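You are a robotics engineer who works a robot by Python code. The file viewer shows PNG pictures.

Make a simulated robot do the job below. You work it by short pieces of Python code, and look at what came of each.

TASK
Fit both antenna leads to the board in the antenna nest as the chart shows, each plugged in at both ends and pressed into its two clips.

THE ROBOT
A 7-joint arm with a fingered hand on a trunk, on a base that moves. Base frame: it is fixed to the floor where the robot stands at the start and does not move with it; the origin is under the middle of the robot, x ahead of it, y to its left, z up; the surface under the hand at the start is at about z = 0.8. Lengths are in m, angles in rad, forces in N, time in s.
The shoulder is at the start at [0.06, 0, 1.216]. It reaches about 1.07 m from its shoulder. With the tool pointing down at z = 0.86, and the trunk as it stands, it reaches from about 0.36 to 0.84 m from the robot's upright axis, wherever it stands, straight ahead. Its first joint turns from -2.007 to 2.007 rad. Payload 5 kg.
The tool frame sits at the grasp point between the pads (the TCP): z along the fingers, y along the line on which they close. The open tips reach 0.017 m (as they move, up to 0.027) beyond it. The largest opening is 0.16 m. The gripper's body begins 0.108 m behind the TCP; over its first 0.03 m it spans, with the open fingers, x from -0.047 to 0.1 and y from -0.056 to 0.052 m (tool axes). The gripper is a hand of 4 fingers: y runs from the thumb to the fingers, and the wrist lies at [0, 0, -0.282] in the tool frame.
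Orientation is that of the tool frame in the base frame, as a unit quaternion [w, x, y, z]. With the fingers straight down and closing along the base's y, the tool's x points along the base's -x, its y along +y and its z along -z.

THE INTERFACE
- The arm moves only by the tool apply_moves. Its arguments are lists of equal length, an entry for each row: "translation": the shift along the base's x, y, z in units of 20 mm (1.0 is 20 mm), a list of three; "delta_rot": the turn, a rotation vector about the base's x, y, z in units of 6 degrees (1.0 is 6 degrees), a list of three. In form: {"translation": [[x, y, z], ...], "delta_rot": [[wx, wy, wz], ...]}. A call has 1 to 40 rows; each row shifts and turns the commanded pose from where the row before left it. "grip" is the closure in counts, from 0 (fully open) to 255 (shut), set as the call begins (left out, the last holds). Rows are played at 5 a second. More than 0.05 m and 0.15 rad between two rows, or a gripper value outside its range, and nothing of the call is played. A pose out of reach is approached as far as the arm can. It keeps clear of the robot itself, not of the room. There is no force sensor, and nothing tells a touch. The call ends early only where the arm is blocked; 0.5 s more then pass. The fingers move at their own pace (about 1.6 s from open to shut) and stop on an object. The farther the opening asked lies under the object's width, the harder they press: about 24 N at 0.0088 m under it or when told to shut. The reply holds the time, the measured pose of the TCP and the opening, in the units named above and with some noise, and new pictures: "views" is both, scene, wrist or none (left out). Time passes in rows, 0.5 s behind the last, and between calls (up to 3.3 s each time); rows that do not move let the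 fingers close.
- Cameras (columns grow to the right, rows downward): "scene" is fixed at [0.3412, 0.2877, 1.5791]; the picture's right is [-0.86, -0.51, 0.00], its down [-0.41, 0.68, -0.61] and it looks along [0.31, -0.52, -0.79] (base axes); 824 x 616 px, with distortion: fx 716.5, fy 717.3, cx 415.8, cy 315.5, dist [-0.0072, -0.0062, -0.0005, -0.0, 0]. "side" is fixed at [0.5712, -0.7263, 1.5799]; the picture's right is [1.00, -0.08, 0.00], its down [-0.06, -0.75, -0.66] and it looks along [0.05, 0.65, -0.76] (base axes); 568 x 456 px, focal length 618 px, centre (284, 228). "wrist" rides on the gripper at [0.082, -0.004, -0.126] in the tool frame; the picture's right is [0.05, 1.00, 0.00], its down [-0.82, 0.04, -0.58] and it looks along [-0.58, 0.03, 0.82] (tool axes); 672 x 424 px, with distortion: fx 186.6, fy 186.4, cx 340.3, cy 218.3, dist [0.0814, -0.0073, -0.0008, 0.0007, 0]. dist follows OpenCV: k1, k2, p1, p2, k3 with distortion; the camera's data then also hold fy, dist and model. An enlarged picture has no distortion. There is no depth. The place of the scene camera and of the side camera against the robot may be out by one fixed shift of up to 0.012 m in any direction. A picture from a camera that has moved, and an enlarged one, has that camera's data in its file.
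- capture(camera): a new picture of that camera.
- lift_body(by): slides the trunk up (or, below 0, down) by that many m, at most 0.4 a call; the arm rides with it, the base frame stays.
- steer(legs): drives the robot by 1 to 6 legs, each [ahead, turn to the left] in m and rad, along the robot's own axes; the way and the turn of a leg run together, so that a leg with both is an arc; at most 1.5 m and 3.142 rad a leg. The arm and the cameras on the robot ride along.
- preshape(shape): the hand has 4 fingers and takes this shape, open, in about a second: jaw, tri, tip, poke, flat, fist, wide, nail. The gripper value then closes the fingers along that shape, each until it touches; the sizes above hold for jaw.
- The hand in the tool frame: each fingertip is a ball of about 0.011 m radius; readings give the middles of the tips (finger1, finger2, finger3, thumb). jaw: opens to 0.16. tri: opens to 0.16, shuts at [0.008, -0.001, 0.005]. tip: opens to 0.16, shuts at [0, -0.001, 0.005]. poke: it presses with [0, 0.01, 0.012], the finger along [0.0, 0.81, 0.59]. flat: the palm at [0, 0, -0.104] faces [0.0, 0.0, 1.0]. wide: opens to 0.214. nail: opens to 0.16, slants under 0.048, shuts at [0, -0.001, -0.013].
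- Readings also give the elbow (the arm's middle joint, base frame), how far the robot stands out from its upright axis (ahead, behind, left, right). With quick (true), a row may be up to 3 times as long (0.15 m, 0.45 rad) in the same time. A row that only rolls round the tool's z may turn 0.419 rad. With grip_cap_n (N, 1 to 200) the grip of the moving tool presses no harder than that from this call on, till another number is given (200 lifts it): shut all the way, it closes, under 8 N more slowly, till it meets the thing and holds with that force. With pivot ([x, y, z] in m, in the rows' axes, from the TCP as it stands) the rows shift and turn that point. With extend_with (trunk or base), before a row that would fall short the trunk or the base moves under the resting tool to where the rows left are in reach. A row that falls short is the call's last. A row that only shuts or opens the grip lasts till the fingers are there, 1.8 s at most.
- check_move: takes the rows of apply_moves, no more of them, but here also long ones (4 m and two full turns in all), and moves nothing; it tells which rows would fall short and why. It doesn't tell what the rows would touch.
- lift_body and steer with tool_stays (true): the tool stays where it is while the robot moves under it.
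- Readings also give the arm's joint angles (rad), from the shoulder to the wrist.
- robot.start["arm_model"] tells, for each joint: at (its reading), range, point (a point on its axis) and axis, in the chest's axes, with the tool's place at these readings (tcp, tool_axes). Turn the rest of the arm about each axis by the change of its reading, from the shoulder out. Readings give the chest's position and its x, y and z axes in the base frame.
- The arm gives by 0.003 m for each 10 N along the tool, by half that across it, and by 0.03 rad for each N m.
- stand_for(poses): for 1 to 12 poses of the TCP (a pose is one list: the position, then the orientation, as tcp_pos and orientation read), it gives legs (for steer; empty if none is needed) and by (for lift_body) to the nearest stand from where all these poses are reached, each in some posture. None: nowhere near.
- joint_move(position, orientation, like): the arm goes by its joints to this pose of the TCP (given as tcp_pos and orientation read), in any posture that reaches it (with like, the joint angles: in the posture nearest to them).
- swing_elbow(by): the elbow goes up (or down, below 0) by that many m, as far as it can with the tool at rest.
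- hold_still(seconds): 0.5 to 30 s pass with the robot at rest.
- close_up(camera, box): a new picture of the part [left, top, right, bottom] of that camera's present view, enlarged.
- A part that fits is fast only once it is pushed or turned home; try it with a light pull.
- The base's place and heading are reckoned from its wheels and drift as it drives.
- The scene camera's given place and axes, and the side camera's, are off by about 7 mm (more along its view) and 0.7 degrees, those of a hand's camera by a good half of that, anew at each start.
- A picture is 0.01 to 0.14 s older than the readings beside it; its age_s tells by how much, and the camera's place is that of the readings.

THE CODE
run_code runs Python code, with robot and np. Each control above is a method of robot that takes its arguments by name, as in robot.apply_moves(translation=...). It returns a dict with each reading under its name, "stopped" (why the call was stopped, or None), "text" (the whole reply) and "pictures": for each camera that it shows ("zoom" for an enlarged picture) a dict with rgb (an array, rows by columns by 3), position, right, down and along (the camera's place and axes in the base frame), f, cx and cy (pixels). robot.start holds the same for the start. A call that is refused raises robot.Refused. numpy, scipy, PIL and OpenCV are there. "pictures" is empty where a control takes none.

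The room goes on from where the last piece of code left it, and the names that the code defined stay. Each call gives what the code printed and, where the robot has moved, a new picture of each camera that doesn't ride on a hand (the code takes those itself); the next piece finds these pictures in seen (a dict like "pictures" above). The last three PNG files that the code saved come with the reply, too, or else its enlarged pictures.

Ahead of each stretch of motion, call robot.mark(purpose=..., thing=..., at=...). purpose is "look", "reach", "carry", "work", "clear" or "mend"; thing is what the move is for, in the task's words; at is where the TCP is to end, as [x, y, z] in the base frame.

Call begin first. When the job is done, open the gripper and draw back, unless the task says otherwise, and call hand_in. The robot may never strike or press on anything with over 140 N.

Request:
begin()

```text
The code runs in /workdir/runs/start0.
time: 0.0
tcp_pos: [0.4339, -0.4196, 1.112]
orientation: [-0.001, 0.0, 1.0, 0.001]
opening: 0.1599
shape: jaw
fingertips: [[0.0301, 0.0899, 0.007], [-0.0007, 0.0899, 0.0074], [-0.0296, 0.0906, 0.0065], [0.0002, -0.0918, 0.0047]]
joint angles: [1.075, 0.45, 0.3, 1.641, -0.497, 1.262, -2.653]
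elbow: [0.1684, -0.1757, 1.5497]
trunk travel left (down, up): [-0.825, 0.165]
robot x, y, heading: [0.0021, -0.0006, -0.003]
stands out: [0.499, 0.302, 0.345, 0.528]
chest position: [-0.0004, -0.0003, 1.2165]
chest axes: [[1.0, 0.0, 0.0], [0.0, 1.0, 0.0001], [0.0, -0.0001, 1.0]]
at 0 s; pictures: scene, side
```

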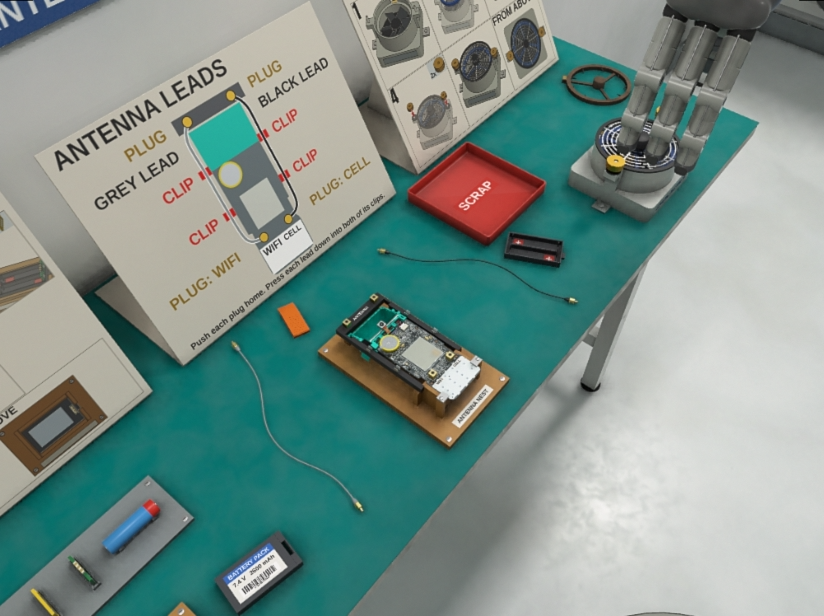

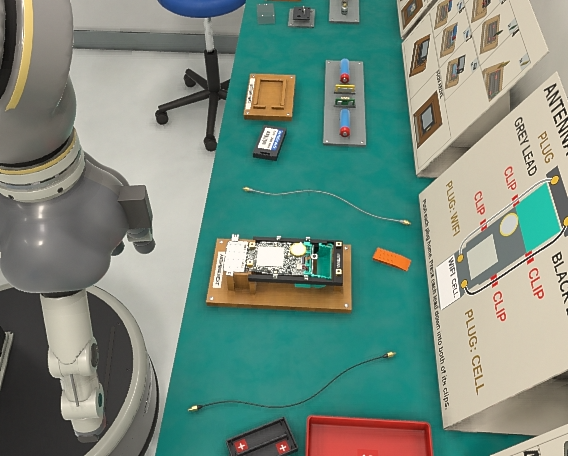

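```python
from PIL import Image
import cv2
print(robot.start.keys())
print({k:v for k,v in robot.start.items() if k not in ('pictures',)})
for k,v in robot.start['pictures'].items():
    print(k,{a:b for a,b in v.items() if a!='rgb'})
def cu(cam,box,name):
    r=robot.close_up(camera=cam,box=box)
    p=r['pictures']['zoom']
    Image.fromarray(p['rgb']).save(name+'.png')
    print(name,p['rgb'].shape,{a:b for a,b in p.items() if a!='rgb'})
    return p
z1=cu('scene',[30,0,410,370],'chart')
z2=cu('scene',[310,280,520,450],'nest_scene')
z3=cu('side',[200,215,360,320],'nest_side')
```

```text
dict_keys(['stopped', 'text', 'time', 'tcp_pos', 'orientation', 'opening', 'shape', 'fingertips', 'joint angles', 'elbow', 'trunk travel left (down, up)', 'robot x, y, heading', 'stands out', 'chest position', 'chest axes', 'pictures', 'arm_model'])
{'stopped': None, 'text': 'time: 0.0\ntcp_pos: [0.4339, -0.4196, 1.112]\norientation: [-0.001, 0.0, 1.0, 0.001]\nopening: 0.1599\nshape: jaw\nfingertips: [[0.0301, 0.0899, 0.007], [-0.0007, 0.0899, 0.0074], [-0.0296, 0.0906, 0.0065], [0.0002, -0.0918, 0.0047]]\njoint angles: [1.075, 0.45, 0.3, 1.641, -0.497, 1.262, -2.653]\nelbow: [0.1684, -0.1757, 1.5497]\ntrunk travel left (down, up): [-0.825, 0.165]\nrobot x, y, heading: [0.0021, -0.0006, -0.003]\nstands out: [0.499, 0.302, 0.345, 0.528]\nchest position: [-0.0004, -0.0003, 1.2165]\nchest axes: [[1.0, 0.0, 0.0], [0.0, 1.0, 0.0001], [0.0, -0.0001, 1.0]]', 'time': 0.0, 'tcp_pos': [0.4339, -0.4196, 1.112], 'orientation': [-0.001, 0.0, 1.0, 0.001], 'opening': 0.1599, 'shape': 'jaw', 'fingertips': [[0.0301, 0.0899, 0.007], [-0.0007, 0.0899, 0.0074], [-0.0296, 0.0906, 0.0065], [0.0002, -0.0918, 0.0047]], 'joint angles': [1.075, 0.45, 0.3, 1.641, -0.497, 1.262, -2.653], 'elbow': [0.1684, -0.1757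, 1.5497], 'trunk travel left (down, up)': [-0.825, 0.165], 'robot x, y, heading': [0.0021, -0.0006, -0.003], 'stands out': [0.499, 0.302, 0.345, 0.528], 'chest position': [-0.0004, -0.0003, 1.2165], 'chest axes': [[1.0, 0.0, 0.0], [0.0, 1.0, 0.0001], [0.0, -0.0001, 1.0]], 'arm_model': {'at': [1.07512, 0.45082, 0.3002, 1.64131, -0.49742, 1.26117, -2.65325], 'range': [[-1.95477, 1.95477], [-0.31416, 2.70526], [-2.56563, 2.56563], [0.03491, 2.56563], [-2.86234, 2.86234], [-2.86234, 2.86234], [-3.00197, 3.00197]], 'point': [[0.06, 0.0001, -0.0999], [0.06, 0.0001, 0.0001], [0.084, -0.0444, 0.1045], [0.1666, -0.1725, 0.3318], [0.2587, -0.2632, 0.306], [0.4333, -0.4202, 0.178], [0.4333, -0.4202, 0.108]], 'axis': [[0.0, -0.0001, -1.0], [0.8797, 0.4756, 0.0], [0.2072, -0.3833, 0.9001], [0.7137, 0.6885, 0.1288], [0.6528, -0.5872, -0.4786], [0.7647, 0.4061, -0.5002], [0.0, -0.0002, -1.0]], 'slides': [False, False, False, False, False, False, False], 'tcp': [0.4333, -0.4202, -0.1037], 'tool_axes': [[-1.0, 0.0, 0.0], [0.0, 1.0, -0.0002], [0.0, -0.0002, -1.0]]}}
scene {'position': array([0.3412, 0.2877, 1.5791]), 'right': array([-0.8574, -0.5146,  0.    ]), 'down': array([-0.4083,  0.6803, -0.6087]), 'along': array([ 0.3132, -0.5219, -0.7934]), 'f': 716.5, 'cx': 415.8, 'cy': 315.5, 'fy': 717.3, 'dist': array([-0.0072, -0.0062, -0.0005, -0.    ,  0.    ]), 'model': 'radial', 'age_s': 0.021}
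wrist {'position': array([ 0.352 , -0.4266,  1.2371]), 'right': array([-5.250e-02,  9.987e-01,  3.000e-04]), 'down': array([0.8153, 0.0427, 0.5774]), 'along': array([ 0.5767,  0.0306, -0.8164]), 'f': 186.6, 'cx': 340.3, 'cy': 218.3, 'fy': 186.4, 'dist': array([ 0.0814, -0.0073, -0.0008,  0.0007,  0.    ]), 'model': 'radial', 'age_s': 0.041}
side {'position': array([ 0.5712, -0.7263,  1.5799]), 'right': array([ 0.9966, -0.0824,  0.    ]), 'down': array([-0.0622, -0.7527, -0.6554]), 'along': array([ 0.054 ,  0.6532, -0.7553]), 'f': 617.8, 'cx': 284.0, 'cy': 228.0, 'age_s': 0.024}
chart (613, 824, 3) {'position': array([0.3412, 0.2877, 1.5791]), 'right': array([-0.8574, -0.5146,  0.    ]), 'down': array([-0.4083,  0.6803, -0.6087]), 'along': array([ 0.3132, -0.5219, -0.7934]), 'f': 1183.9, 'cx': 702.5, 'cy': 522.7, 'age_s': 0.021}
nest_scene (613, 824, 3) {'position': array([0.3412, 0.2877, 1.5791]), 'right': array([-0.8574, -0.5146,  0.    ]), 'down': array([-0.4083,  0.6803, -0.6087]), 'along': array([ 0.3132, -0.5219, -0.7934]), 'f': 2586.2, 'cx': 414.9, 'cy': 127.8, 'age_s': 0.021}
nest_side (456, 568, 3) {'position': array([ 0.5712, -0.7263,  1.5799]), 'right': array([ 0.9966, -0.0824,  0.    ]), 'down': array([-0.0622, -0.7527, -0.6554]), 'along': array([ 0.054 ,  0.6532, -0.7553]), 'f': 2193.2, 'cx': 298.2, 'cy': 87.8, 'age_s': 0.024}
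at 0 s; pictures: chart.png, nest_scene.png, nest_side.png
```

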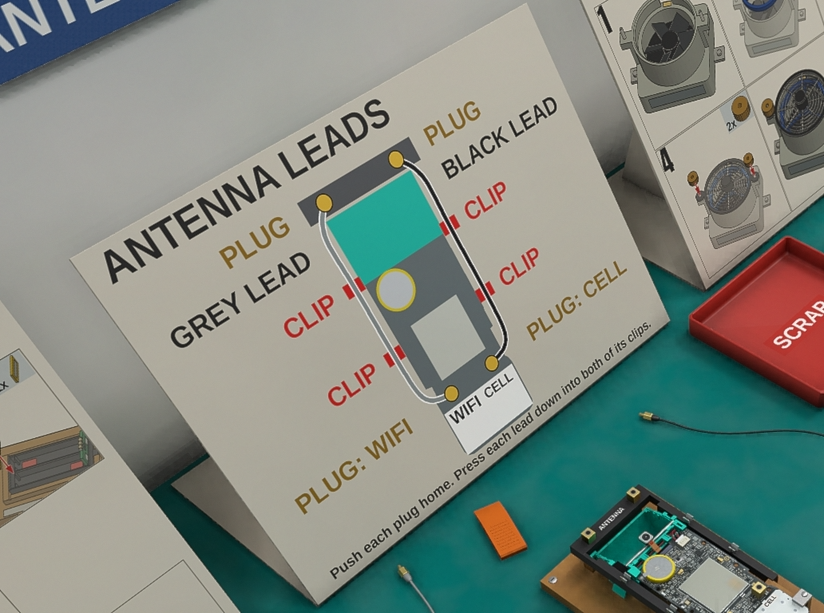

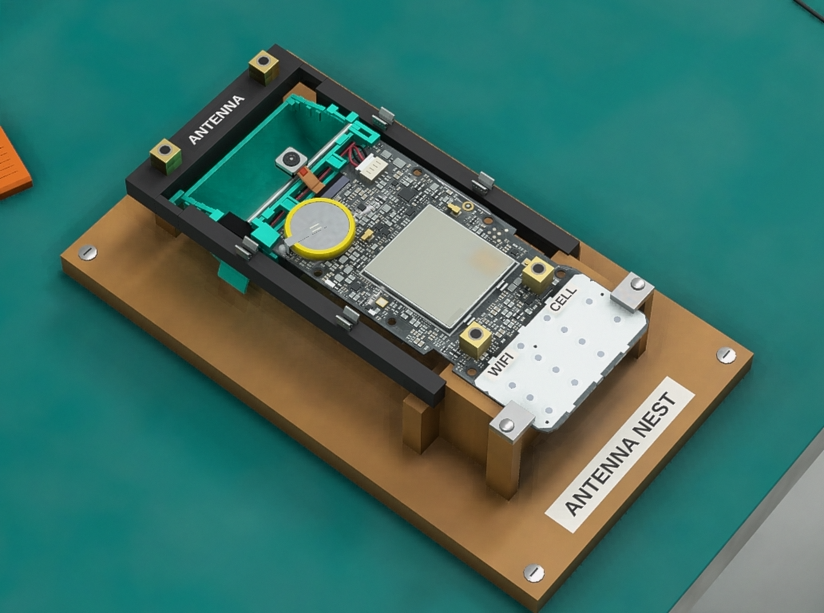

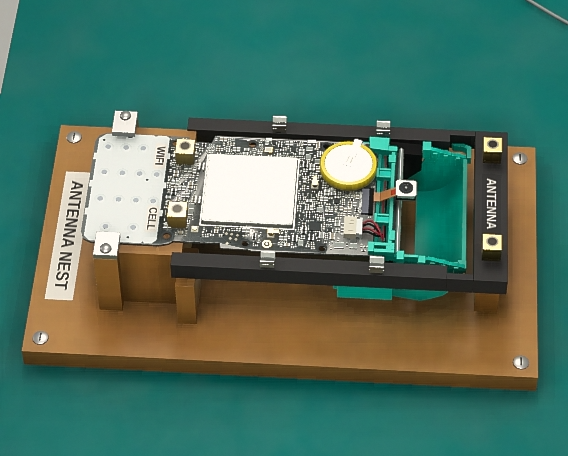

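```python
def cub(cam,cx,cy,w):
    asp=616/824 if cam=='scene' else (456/568 if cam=='side' else 424/672)
    h=w*asp
    r=robot.close_up(camera=cam,box=[cx-w/2,cy-h/2,cx+w/2,cy+h/2])
    return r['pictures']['zoom']
def save(img,name): Image.fromarray(img).save(name+'.png')
sc={'gA':(236,346),'gB':(360,506),'bA':(382,251),'bB':(572,301)}
sd={'gA':(406,221),'gB':(247,189),'bA':(391,355),'bB':(193,408)}
Zs={k:cub('scene',*v,120) for k,v in sc.items()}
Zd={k:cub('side',*v,90) for k,v in sd.items()}
def crop(p,w=300,h=230,s=2):
    im=p['rgb'];H,W=im.shape[:2]
    c=im[H//2-h//2:H//2+h//2,W//2-w//2:W//2+w//2]
    return cv2.resize(c,None,fx=s,fy=s,interpolation=cv2.INTER_CUBIC)
for k in Zs: print(k,Zs[k]['rgb'].shape,Zs[k]['f'],Zs[k]['cx'],Zs[k]['cy'],Zd[k]['rgb'].shape,Zd[k]['f'],Zd[k]['cx'],Zd[k]['cy'])
def grid(l,n=2): return np.vstack([np.hstack(l[i:i+n]) for i in range(0,len(l),n)])
save(grid([crop(Zs[k]) for k in Zs]),'ends_scene')
save(grid([crop(Zd[k]) for k in Zd]),'ends_side')
```

```text
gA (613, 824, 3) 4892.3 1640.6 97.8 (456, 568, 3) 3899.0 -486.0 272.2
gB (613, 824, 3) 4883.3 792.6 -991.8 (456, 568, 3) 3899.0 517.5 474.1
bA (613, 824, 3) 4901.3 643.3 747.2 (456, 568, 3) 3899.0 -391.3 -573.5
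bB (613, 824, 3) 4896.8 -656.3 405.4 (456, 568, 3) 3899.0 858.3 -908.0
at 0 s; pictures: ends_scene.png, ends_side.png
```

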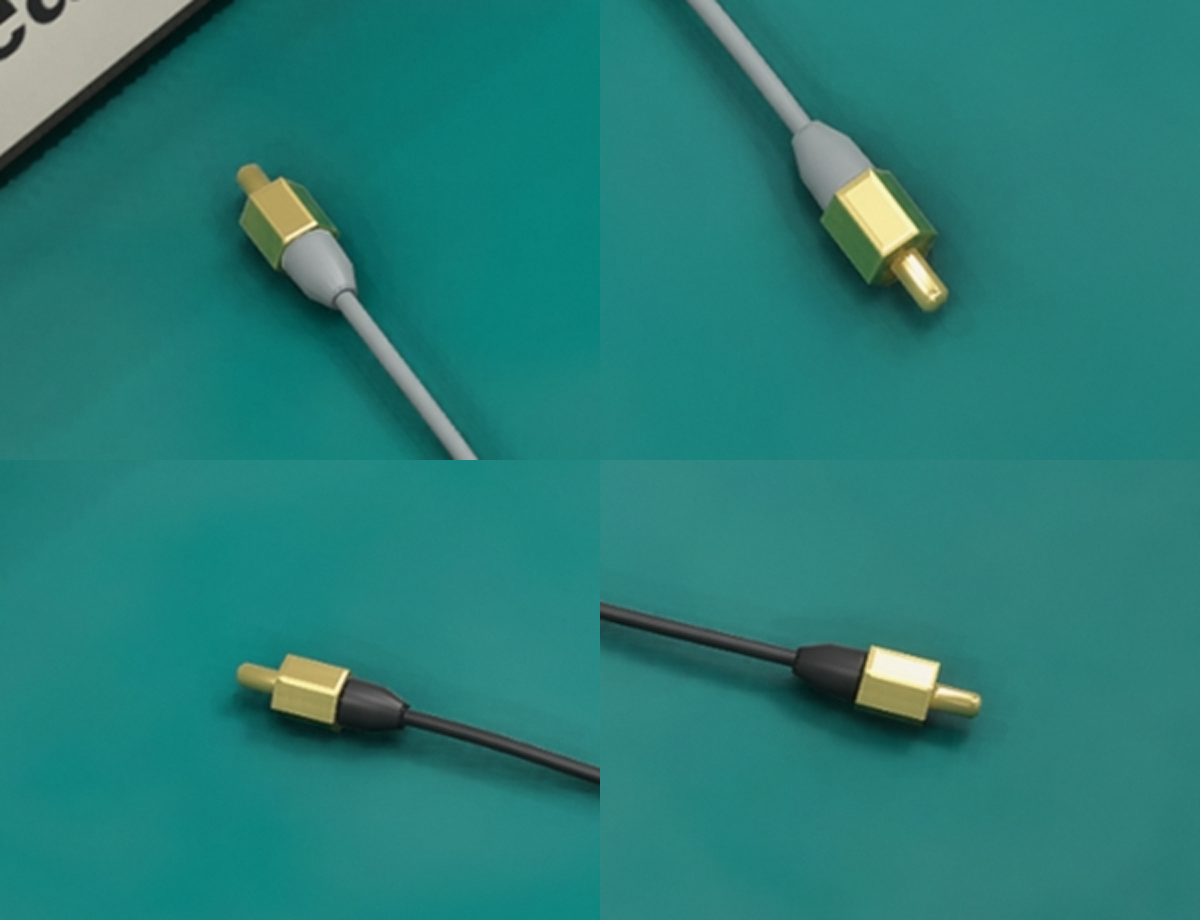

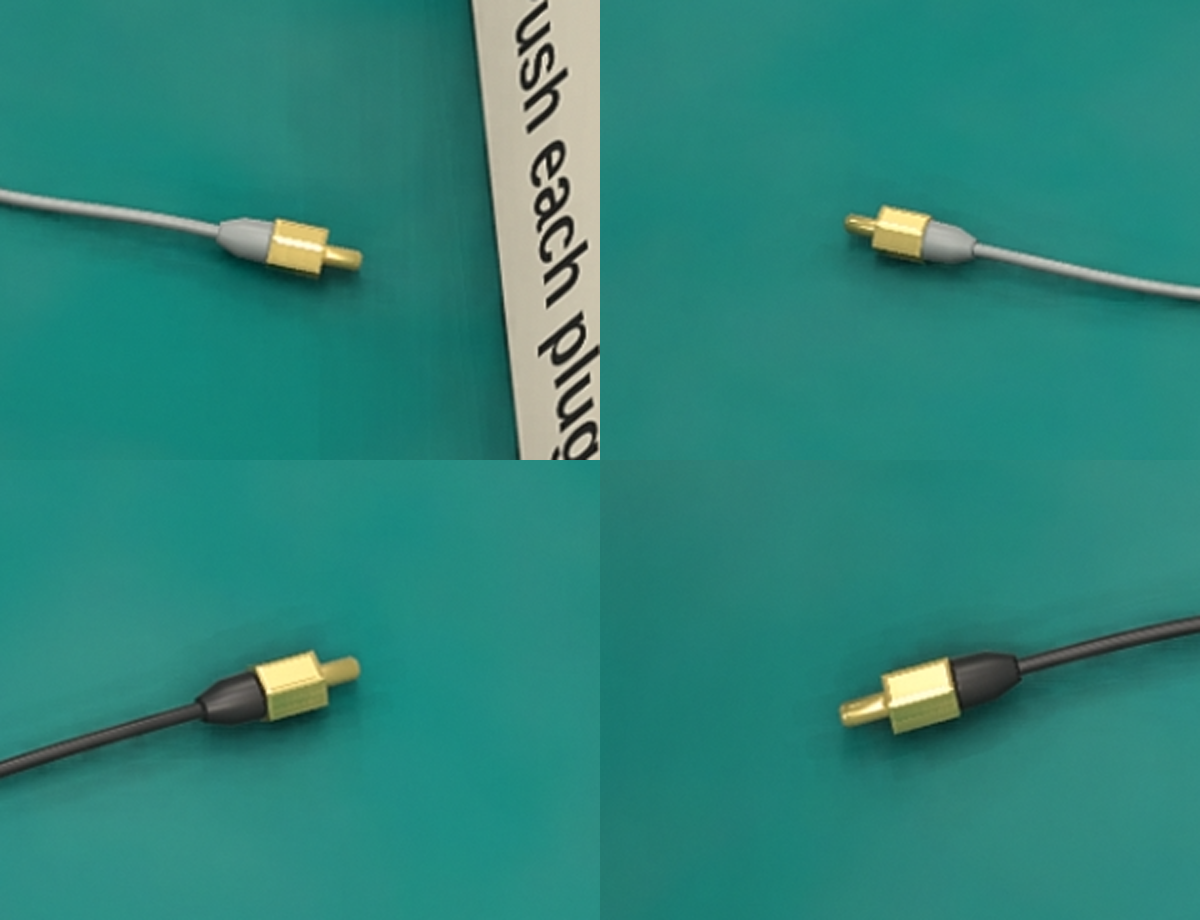

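```python
A=cub('scene',375,325,130); B=cub('scene',440,370,130)
save(cv2.resize(A['rgb'],None,fx=1.6,fy=1.6,interpolation=cv2.INTER_CUBIC),'A')
save(cv2.resize(B['rgb'],None,fx=1.6,fy=1.6,interpolation=cv2.INTER_CUBIC),'B')
C=cub('side',255,260,90); D=cub('side',315,260,90)
save(cv2.resize(np.hstack([C['rgb'],D['rgb']]),None,fx=1.6,fy=1.6,interpolation=cv2.INTER_CUBIC),'CD')
for p in (A,B,C,D): print(p['f'],p['cx'],p['cy'])
```

```text
4523.0 669.3 246.5
4523.0 259.0 -37.5
3899.0 467.0 26.0
3899.0 88.4 26.0
at 0 s; pictures: A.png, B.png, CD.png
```

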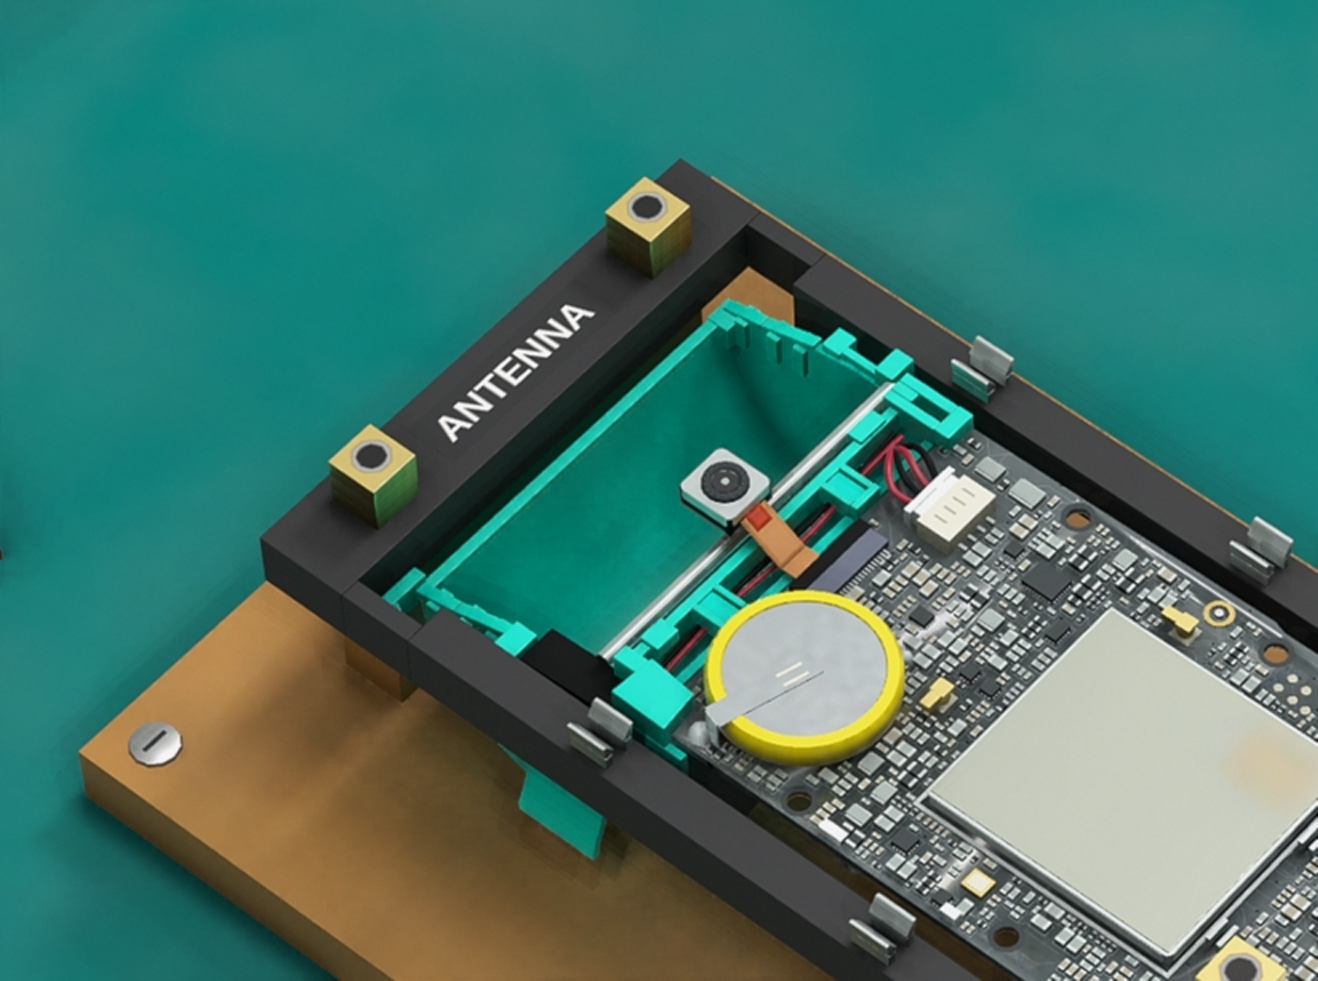

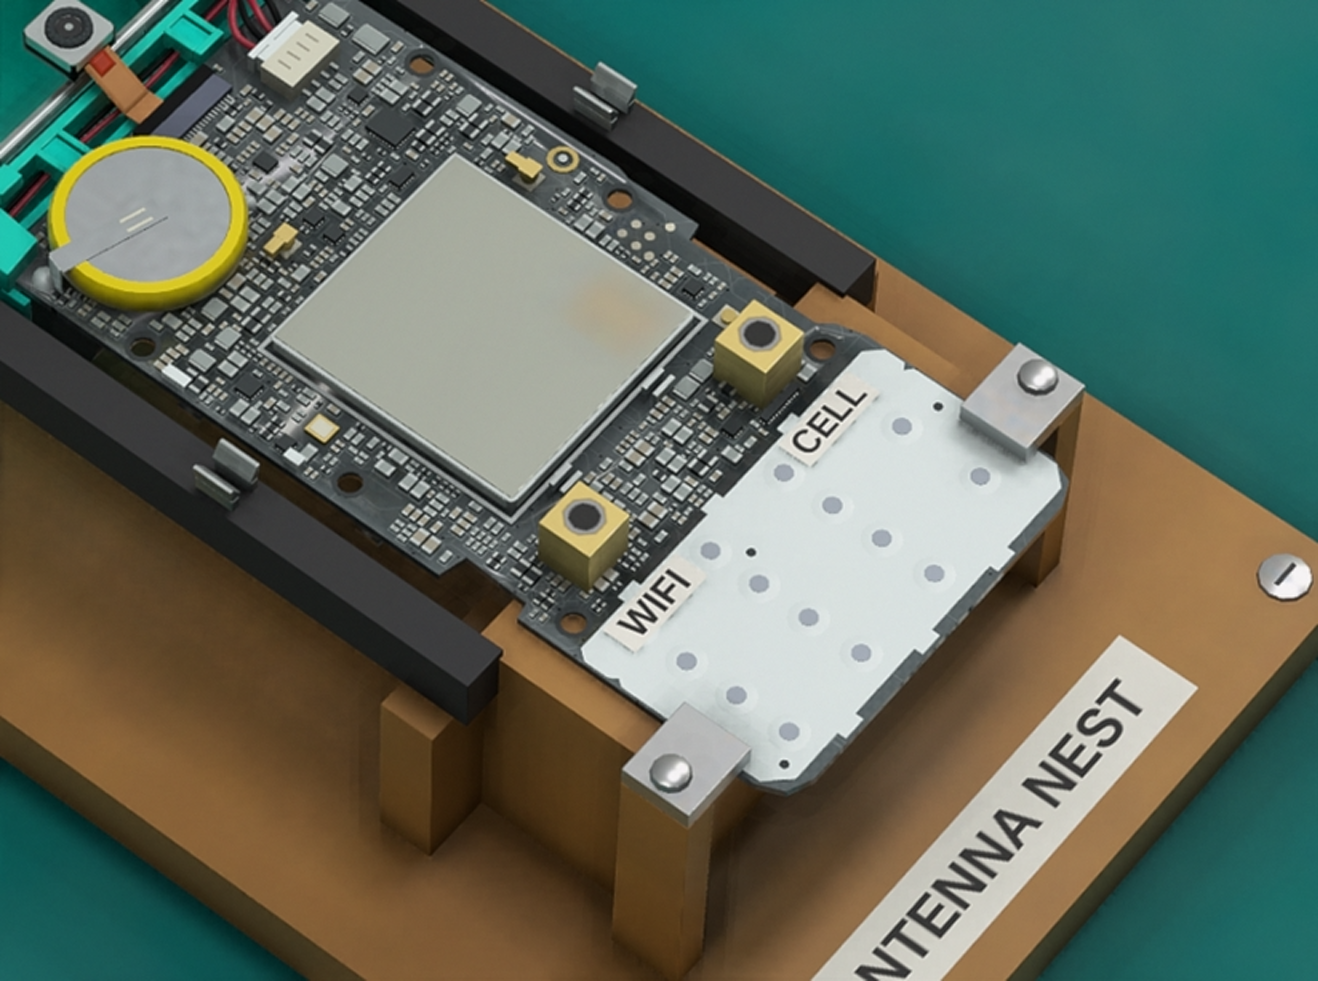

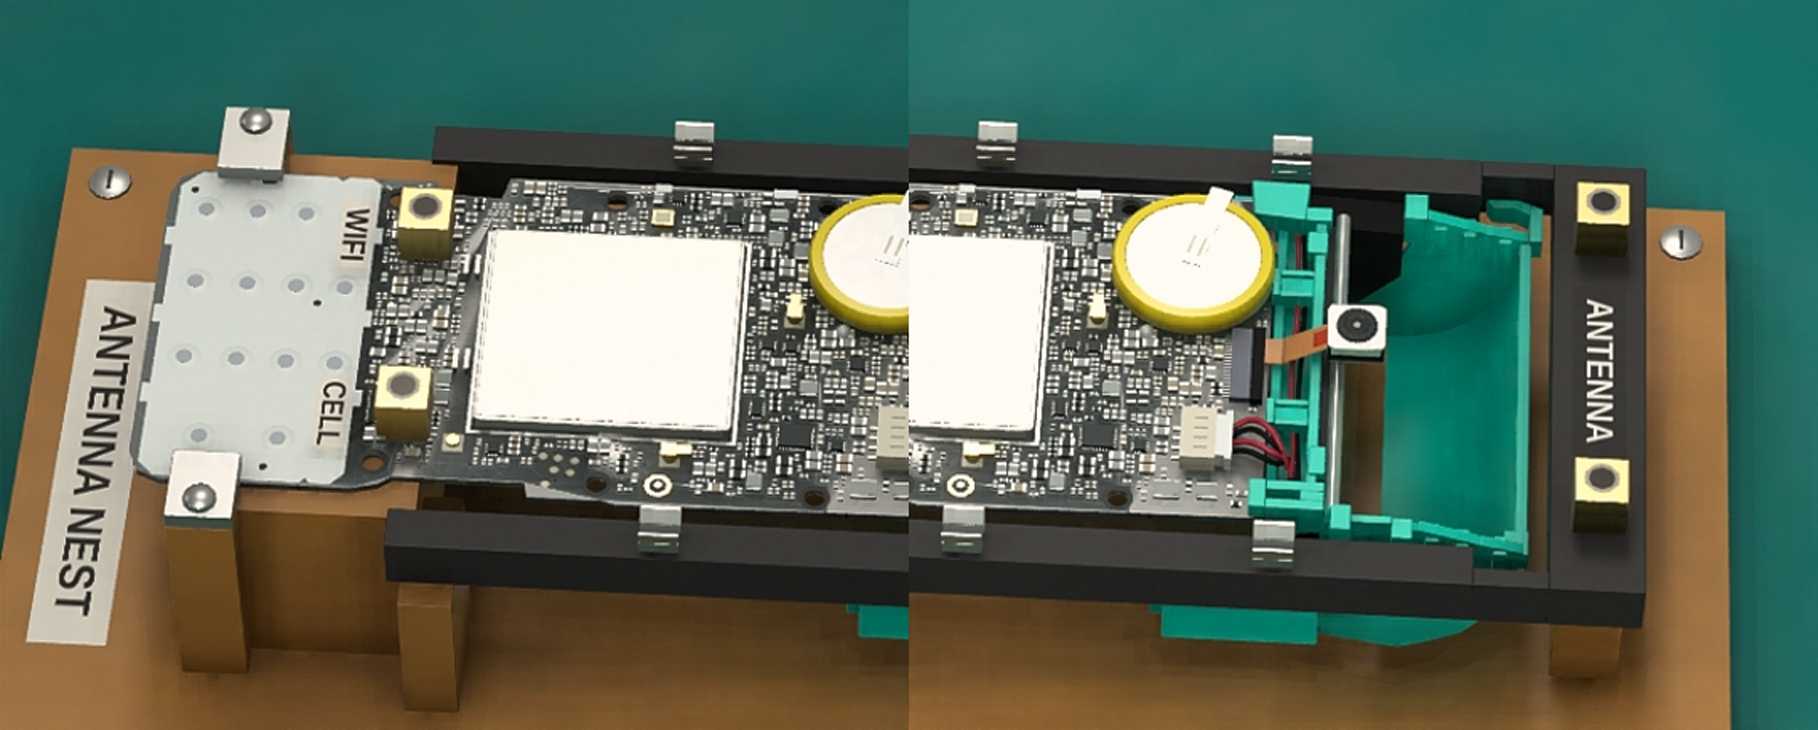

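```python
def ideal(p,uv,s=1.0,off=(0,0)):
    # pixel in an s-times resized zoom -> normalised coords
    u=(uv[0]-off[0]+0.5)/s-0.5; v=(uv[1]-off[1]+0.5)/s-0.5
    return np.array([(u-p['cx'])/p['f'],(v-p['cy'])/p['f']])
def ray(p,n):
    d=p['right']*n[0]+p['down']*n[1]+p['along']; return np.array(p['position']),d/np.linalg.norm(d)
def tri(rays):
    M=np.zeros((3,3));b=np.zeros(3)
    for o,d in rays:
        P=np.eye(3)-np.outer(d,d);M+=P;b+=P@o
    x=np.linalg.solve(M,b)
    return x,[float(np.linalg.norm(np.cross(x-o,d))) for o,d in rays]
obs={}
obs['antG']=(ideal(A,(371,455),1.6),ideal(D,(1604,201),1.6,(909,0)))
obs['antB']=(ideal(A,(647,206),1.6),ideal(D,(1602,478),1.6,(909,0)))
obs['wifi']=(ideal(B,(583,516),1.6),ideal(C,(425,206),1.6))
obs['cell']=(ideal(B,(759,332),1.6),ideal(C,(403,384),1.6))
obs['cam']=(ideal(A,(724,481),1.6),ideal(D,(1357,324),1.6,(909,0)))
obs['scrGfar']=(ideal(A,(155,742),1.6),ideal(D,(1681,241),1.6,(909,0)))
obs['clampG']=(ideal(B,(671,772),1.6),ideal(C,(256,120),1.6))
obs['clampB']=(ideal(B,(1038,376),1.6),ideal(C,(199,497),1.6))
obs['dot1']=(ideal(B,(751,552),1.6),ideal(C,(317,302),1.6))
obs['dot2']=(ideal(B,(938,406),1.6),ideal(C,(263,466),1.6))
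obs['dot3']=(ideal(B,(784,764),1.6),ideal(C,(195,190),1.6))
obs['ring']=(ideal(B,(563,158),1.6),ideal(C,(657,484),1.6))
obs['clipG1']=(ideal(A,(600,724),1.6),ideal(D,(1292,150),1.6,(909,0)))
obs['clipG2']=(ideal(A,(882,919),1.6),ideal(C,(694,136),1.6))
obs['clipB1']=(ideal(A,(982,362),1.6),ideal(D,(1273,535),1.6,(909,0)))
obs['clipB2']=(ideal(A,(1261,542),1.6),ideal(C,(659,521),1.6))
def cropn(p,uv,off,w=300,h=230,s=2):
    H,W=p['rgb'].shape[:2]
    return ideal(p,uv,s,(off[0]-(W//2-w//2)*s,off[1]-(H//2-h//2)*s))
offs={'gA':(0,0),'gB':(600,0),'bA':(0,460),'bB':(600,460)}
tips={'gA':((248,175),(359,261)),'gB':((934,298),(849,222)),'bA':((240,674),(356,667)),'bB':((978,704),(844,716))}
boots={'gA':((345,297),(219,234)),'gB':((803,129),(975,248)),'bA':((406,714),(200,710)),'bB':((794,657),(1020,666))}
for k in offs:
    obs[k+'_tip']=(cropn(Zs[k],tips[k][0],offs[k]),cropn(Zd[k],tips[k][1],offs[k]))
    obs[k+'_boot']=(cropn(Zs[k],boots[k][0],offs[k]),cropn(Zd[k],boots[k][1],offs[k]))
S0=robot.start['pictures']['scene'];D0=robot.start['pictures']['side']
np.set_printoptions(precision=4,suppress=True,linewidth=160)
for k,(a,b) in obs.items():
    x,e=tri([ray(S0,a),ray(D0,b)]);print(k,x,np.round(e,4))
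O1=cub('scene',294,320,100);O2=cub('side',392,259,80)
save(np.hstack([O1['rgb'][:456],O2['rgb']]),'orange')
w=robot.capture(camera='wrist')['pictures']['wrist']
save(cv2.resize(w['rgb'],None,fx=2,fy=2,interpolation=cv2.INTER_CUBIC),'w')
```

```text
antG [ 0.7014 -0.1369  0.8523] [0.0025 0.0025]
antB [ 0.6937 -0.1886  0.8523] [0.0026 0.0026]
wifi [ 0.5693 -0.1264  0.8519] [0.0028 0.0028]
cell [ 0.5643 -0.1603  0.8521] [0.0029 0.0029]
cam [ 0.6615 -0.1566  0.8515] [0.0026 0.0026]
scrGfar [ 0.7208 -0.1099  0.8078] [0.0023 0.0023]
clampG [ 0.5441 -0.1034  0.8474] [0.0029 0.0029]
clampB [ 0.5335 -0.1749  0.8474] [0.003 0.003]
dot1 [ 0.5521 -0.137   0.8437] [0.0029 0.0029]
dot2 [ 0.5429 -0.1671  0.8436] [0.003 0.003]
dot3 [ 0.5343 -0.1133  0.8434] [0.0029 0.0029]
ring [ 0.6007 -0.1757  0.8441] [0.0028 0.0028]
clipG1 [ 0.656  -0.1194  0.8481] [0.0026 0.0026]
clipG2 [ 0.6111 -0.1129  0.8481] [0.0027 0.0027]
clipB1 [ 0.6452 -0.1917  0.8481] [0.0028 0.0028]
clipB2 [ 0.6003 -0.1853  0.8479] [0.0028 0.0028]
gA_tip [ 0.838  -0.0606  0.8003] [0.002 0.002]
gA_boot [ 0.8205 -0.0542  0.8002] [0.0019 0.0019]
gB_tip [0.5597 0.046  0.7998] [0.0026 0.0026]
gB_boot [0.5772 0.0393 0.7999] [0.0025 0.0025]
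bA_tip [ 0.7628 -0.3006  0.8   ] [0.0026 0.0026]
bA_boot [ 0.7442 -0.3046  0.8003] [0.0026 0.0026]
bB_tip [ 0.4709 -0.3612  0.799 ] [0.003 0.003]
bB_boot [ 0.4894 -0.3572  0.7991] [0.0029 0.0029]
at 0 s; pictures: orange.png, w.png
```

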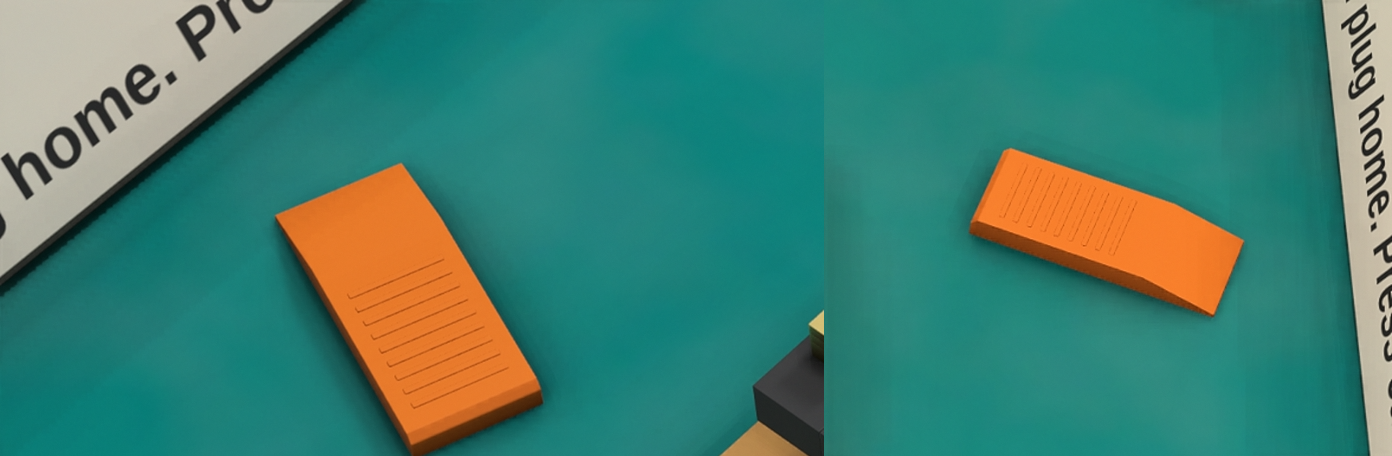

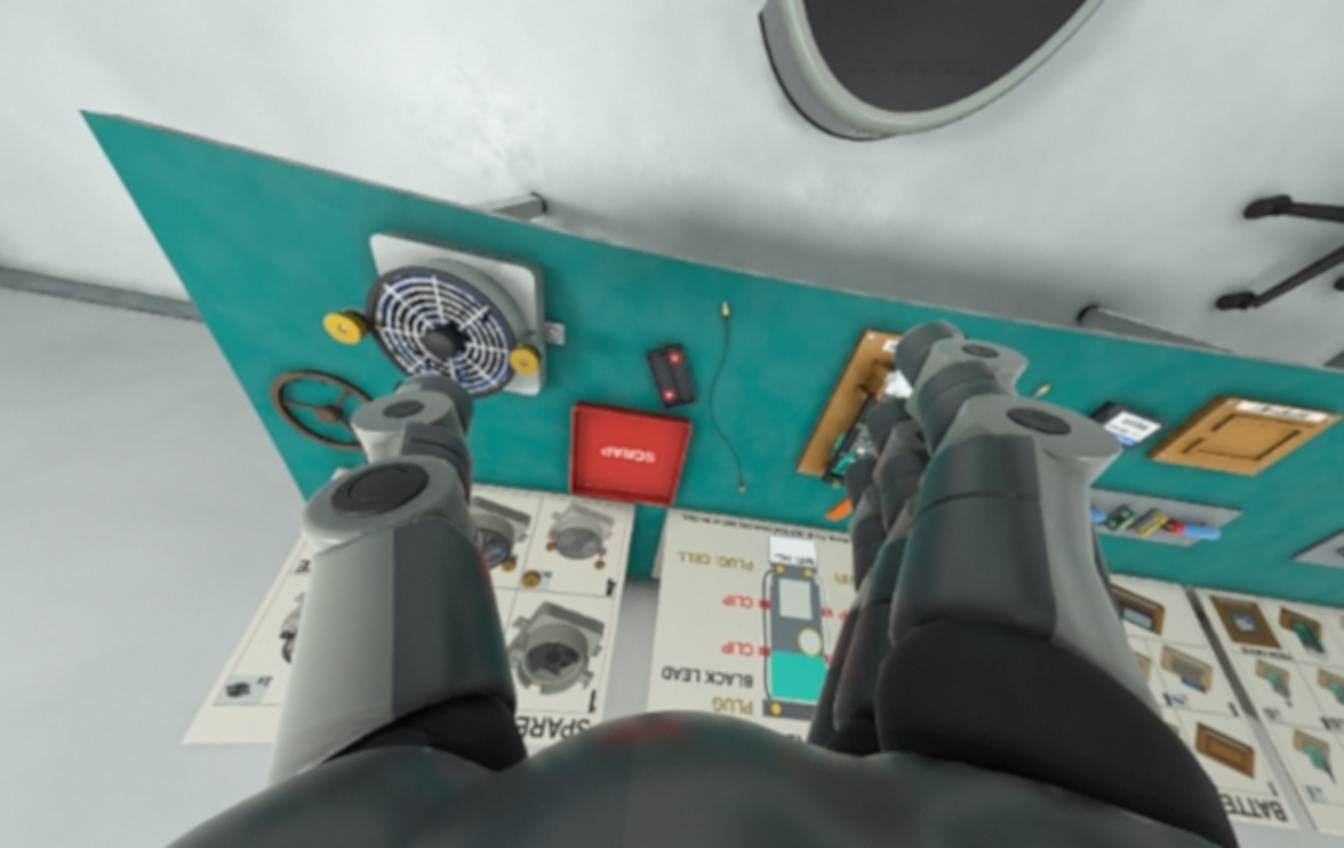

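```python
from scipy.spatial.transform import Rotation as Rot
def q2R(q): return Rot.from_quat([q[1],q[2],q[3],q[0]]).as_matrix()
def R2q(R):
    q=Rot.from_matrix(R).as_quat(); return [q[3],q[0],q[1],q[2]]
robot.mark(purpose='reach',thing='black lead plug',at=[0.752,-0.303,0.80])
r=robot.preshape(shape='nail')
print(r['text'])
H1=cub('scene',670,110,260);H2=cub('side',90,380,190)
save(H1['rgb'],'h1');save(H2['rgb'],'h2')
w=robot.capture(camera='wrist')['pictures']['wrist']
save(cv2.resize(w['rgb'],None,fx=2,fy=2,interpolation=cv2.INTER_CUBIC),'w')
```

```text
time: 0.9
tcp_pos: [0.4339, -0.4197, 1.112]
orientation: [-0.001, 0.0, 1.0, 0.001]
opening: 0.1599
shape: nail
fingertips: [[0.0298, 0.1237, -0.0141], [-0.0007, 0.0899, 0.0074], [-0.0309, 0.1228, -0.0138], [-0.0003, -0.0936, 0.0041]]
joint angles: [1.075, 0.45, 0.3, 1.641, -0.497, 1.262, -2.653]
elbow: [0.1684, -0.1757, 1.5497]
trunk travel left (down, up): [-0.825, 0.165]
robot x, y, heading: [0.0021, -0.0006, -0.003]
stands out: [0.499, 0.302, 0.345, 0.529]
chest position: [-0.0003, -0.0003, 1.2165]
chest axes: [[1.0, 0.0, 0.0], [0.0, 1.0, 0.0001], [0.0, -0.0001, 1.0]]
Traceback (most recent call last):
  File "code5", line 9, in <module>
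    H1=cub('scene',670,110,260);H2=cub('side',90,380,190)
                                   ~~~^^^^^^^^^^^^^^^^^^^
  File "code2", line 5, in cub
    r=robot.close_up(camera=cam,box=[cx-w/2,cy-h/2,cx+w/2,cy+h/2])
Refused: -5.0 is not a number from 0 to 568
at 1 s; pictures: scene, side, 021_zoom.png
```

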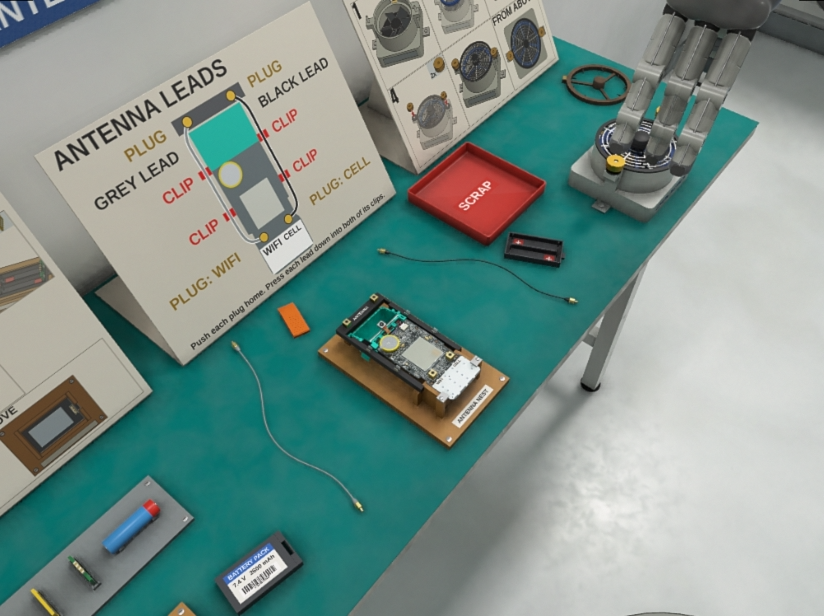

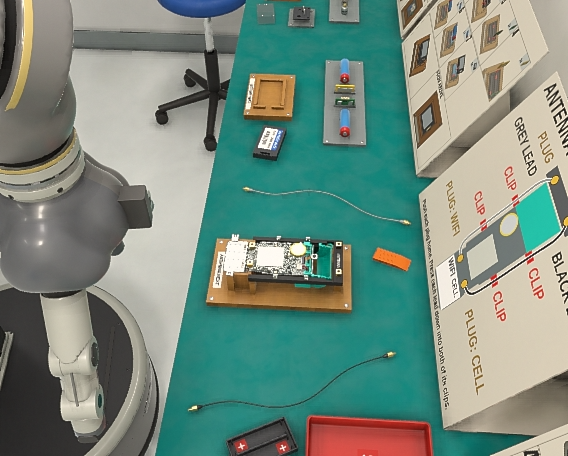

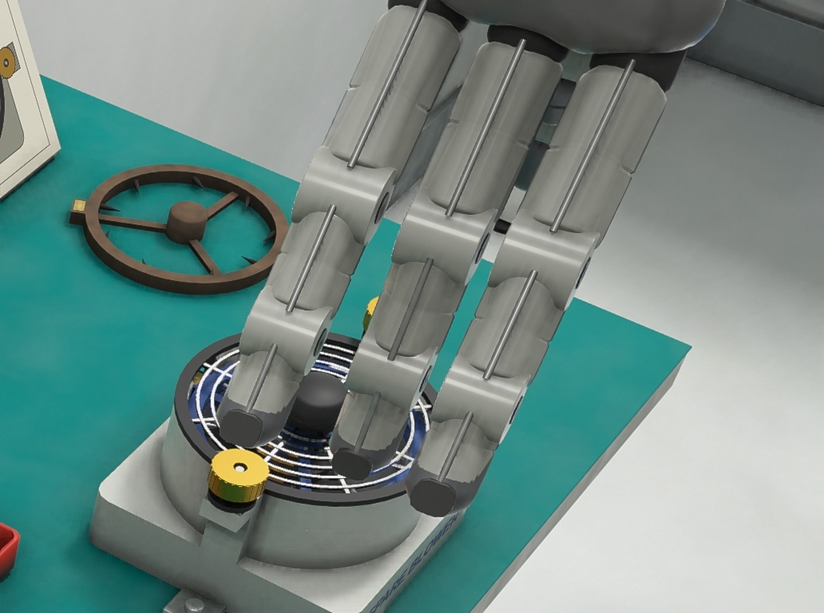

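```python
SZ={'scene':(824,616),'side':(568,456),'wrist':(672,424)}
def cub(cam,cx,cy,w):
    W,Hh=SZ[cam]; h=w*Hh/W
    cx=min(max(cx,w/2),W-w/2);cy=min(max(cy,h/2),Hh-h/2)
    r=robot.close_up(camera=cam,box=[float(max(0,cx-w/2)),float(max(0,cy-h/2)),float(min(W,cx+w/2)),float(min(Hh,cy+h/2))])
    return r['pictures']['zoom']
def up(im,s): return cv2.resize(im,None,fx=s,fy=s,interpolation=cv2.INTER_CUBIC)
H1=cub('scene',655,140,130);H2=cub('side',85,410,90)
save(up(H1['rgb'],1.5),'h1');save(up(H2['rgb'],2),'h2')
W1=cub('wrist',215,215,130);W2=cub('wrist',455,210,130)
save(np.hstack([W1['rgb'],W2['rgb']]),'w')
```

```text
at 1 s; pictures: h1.png, h2.png, w.png
```

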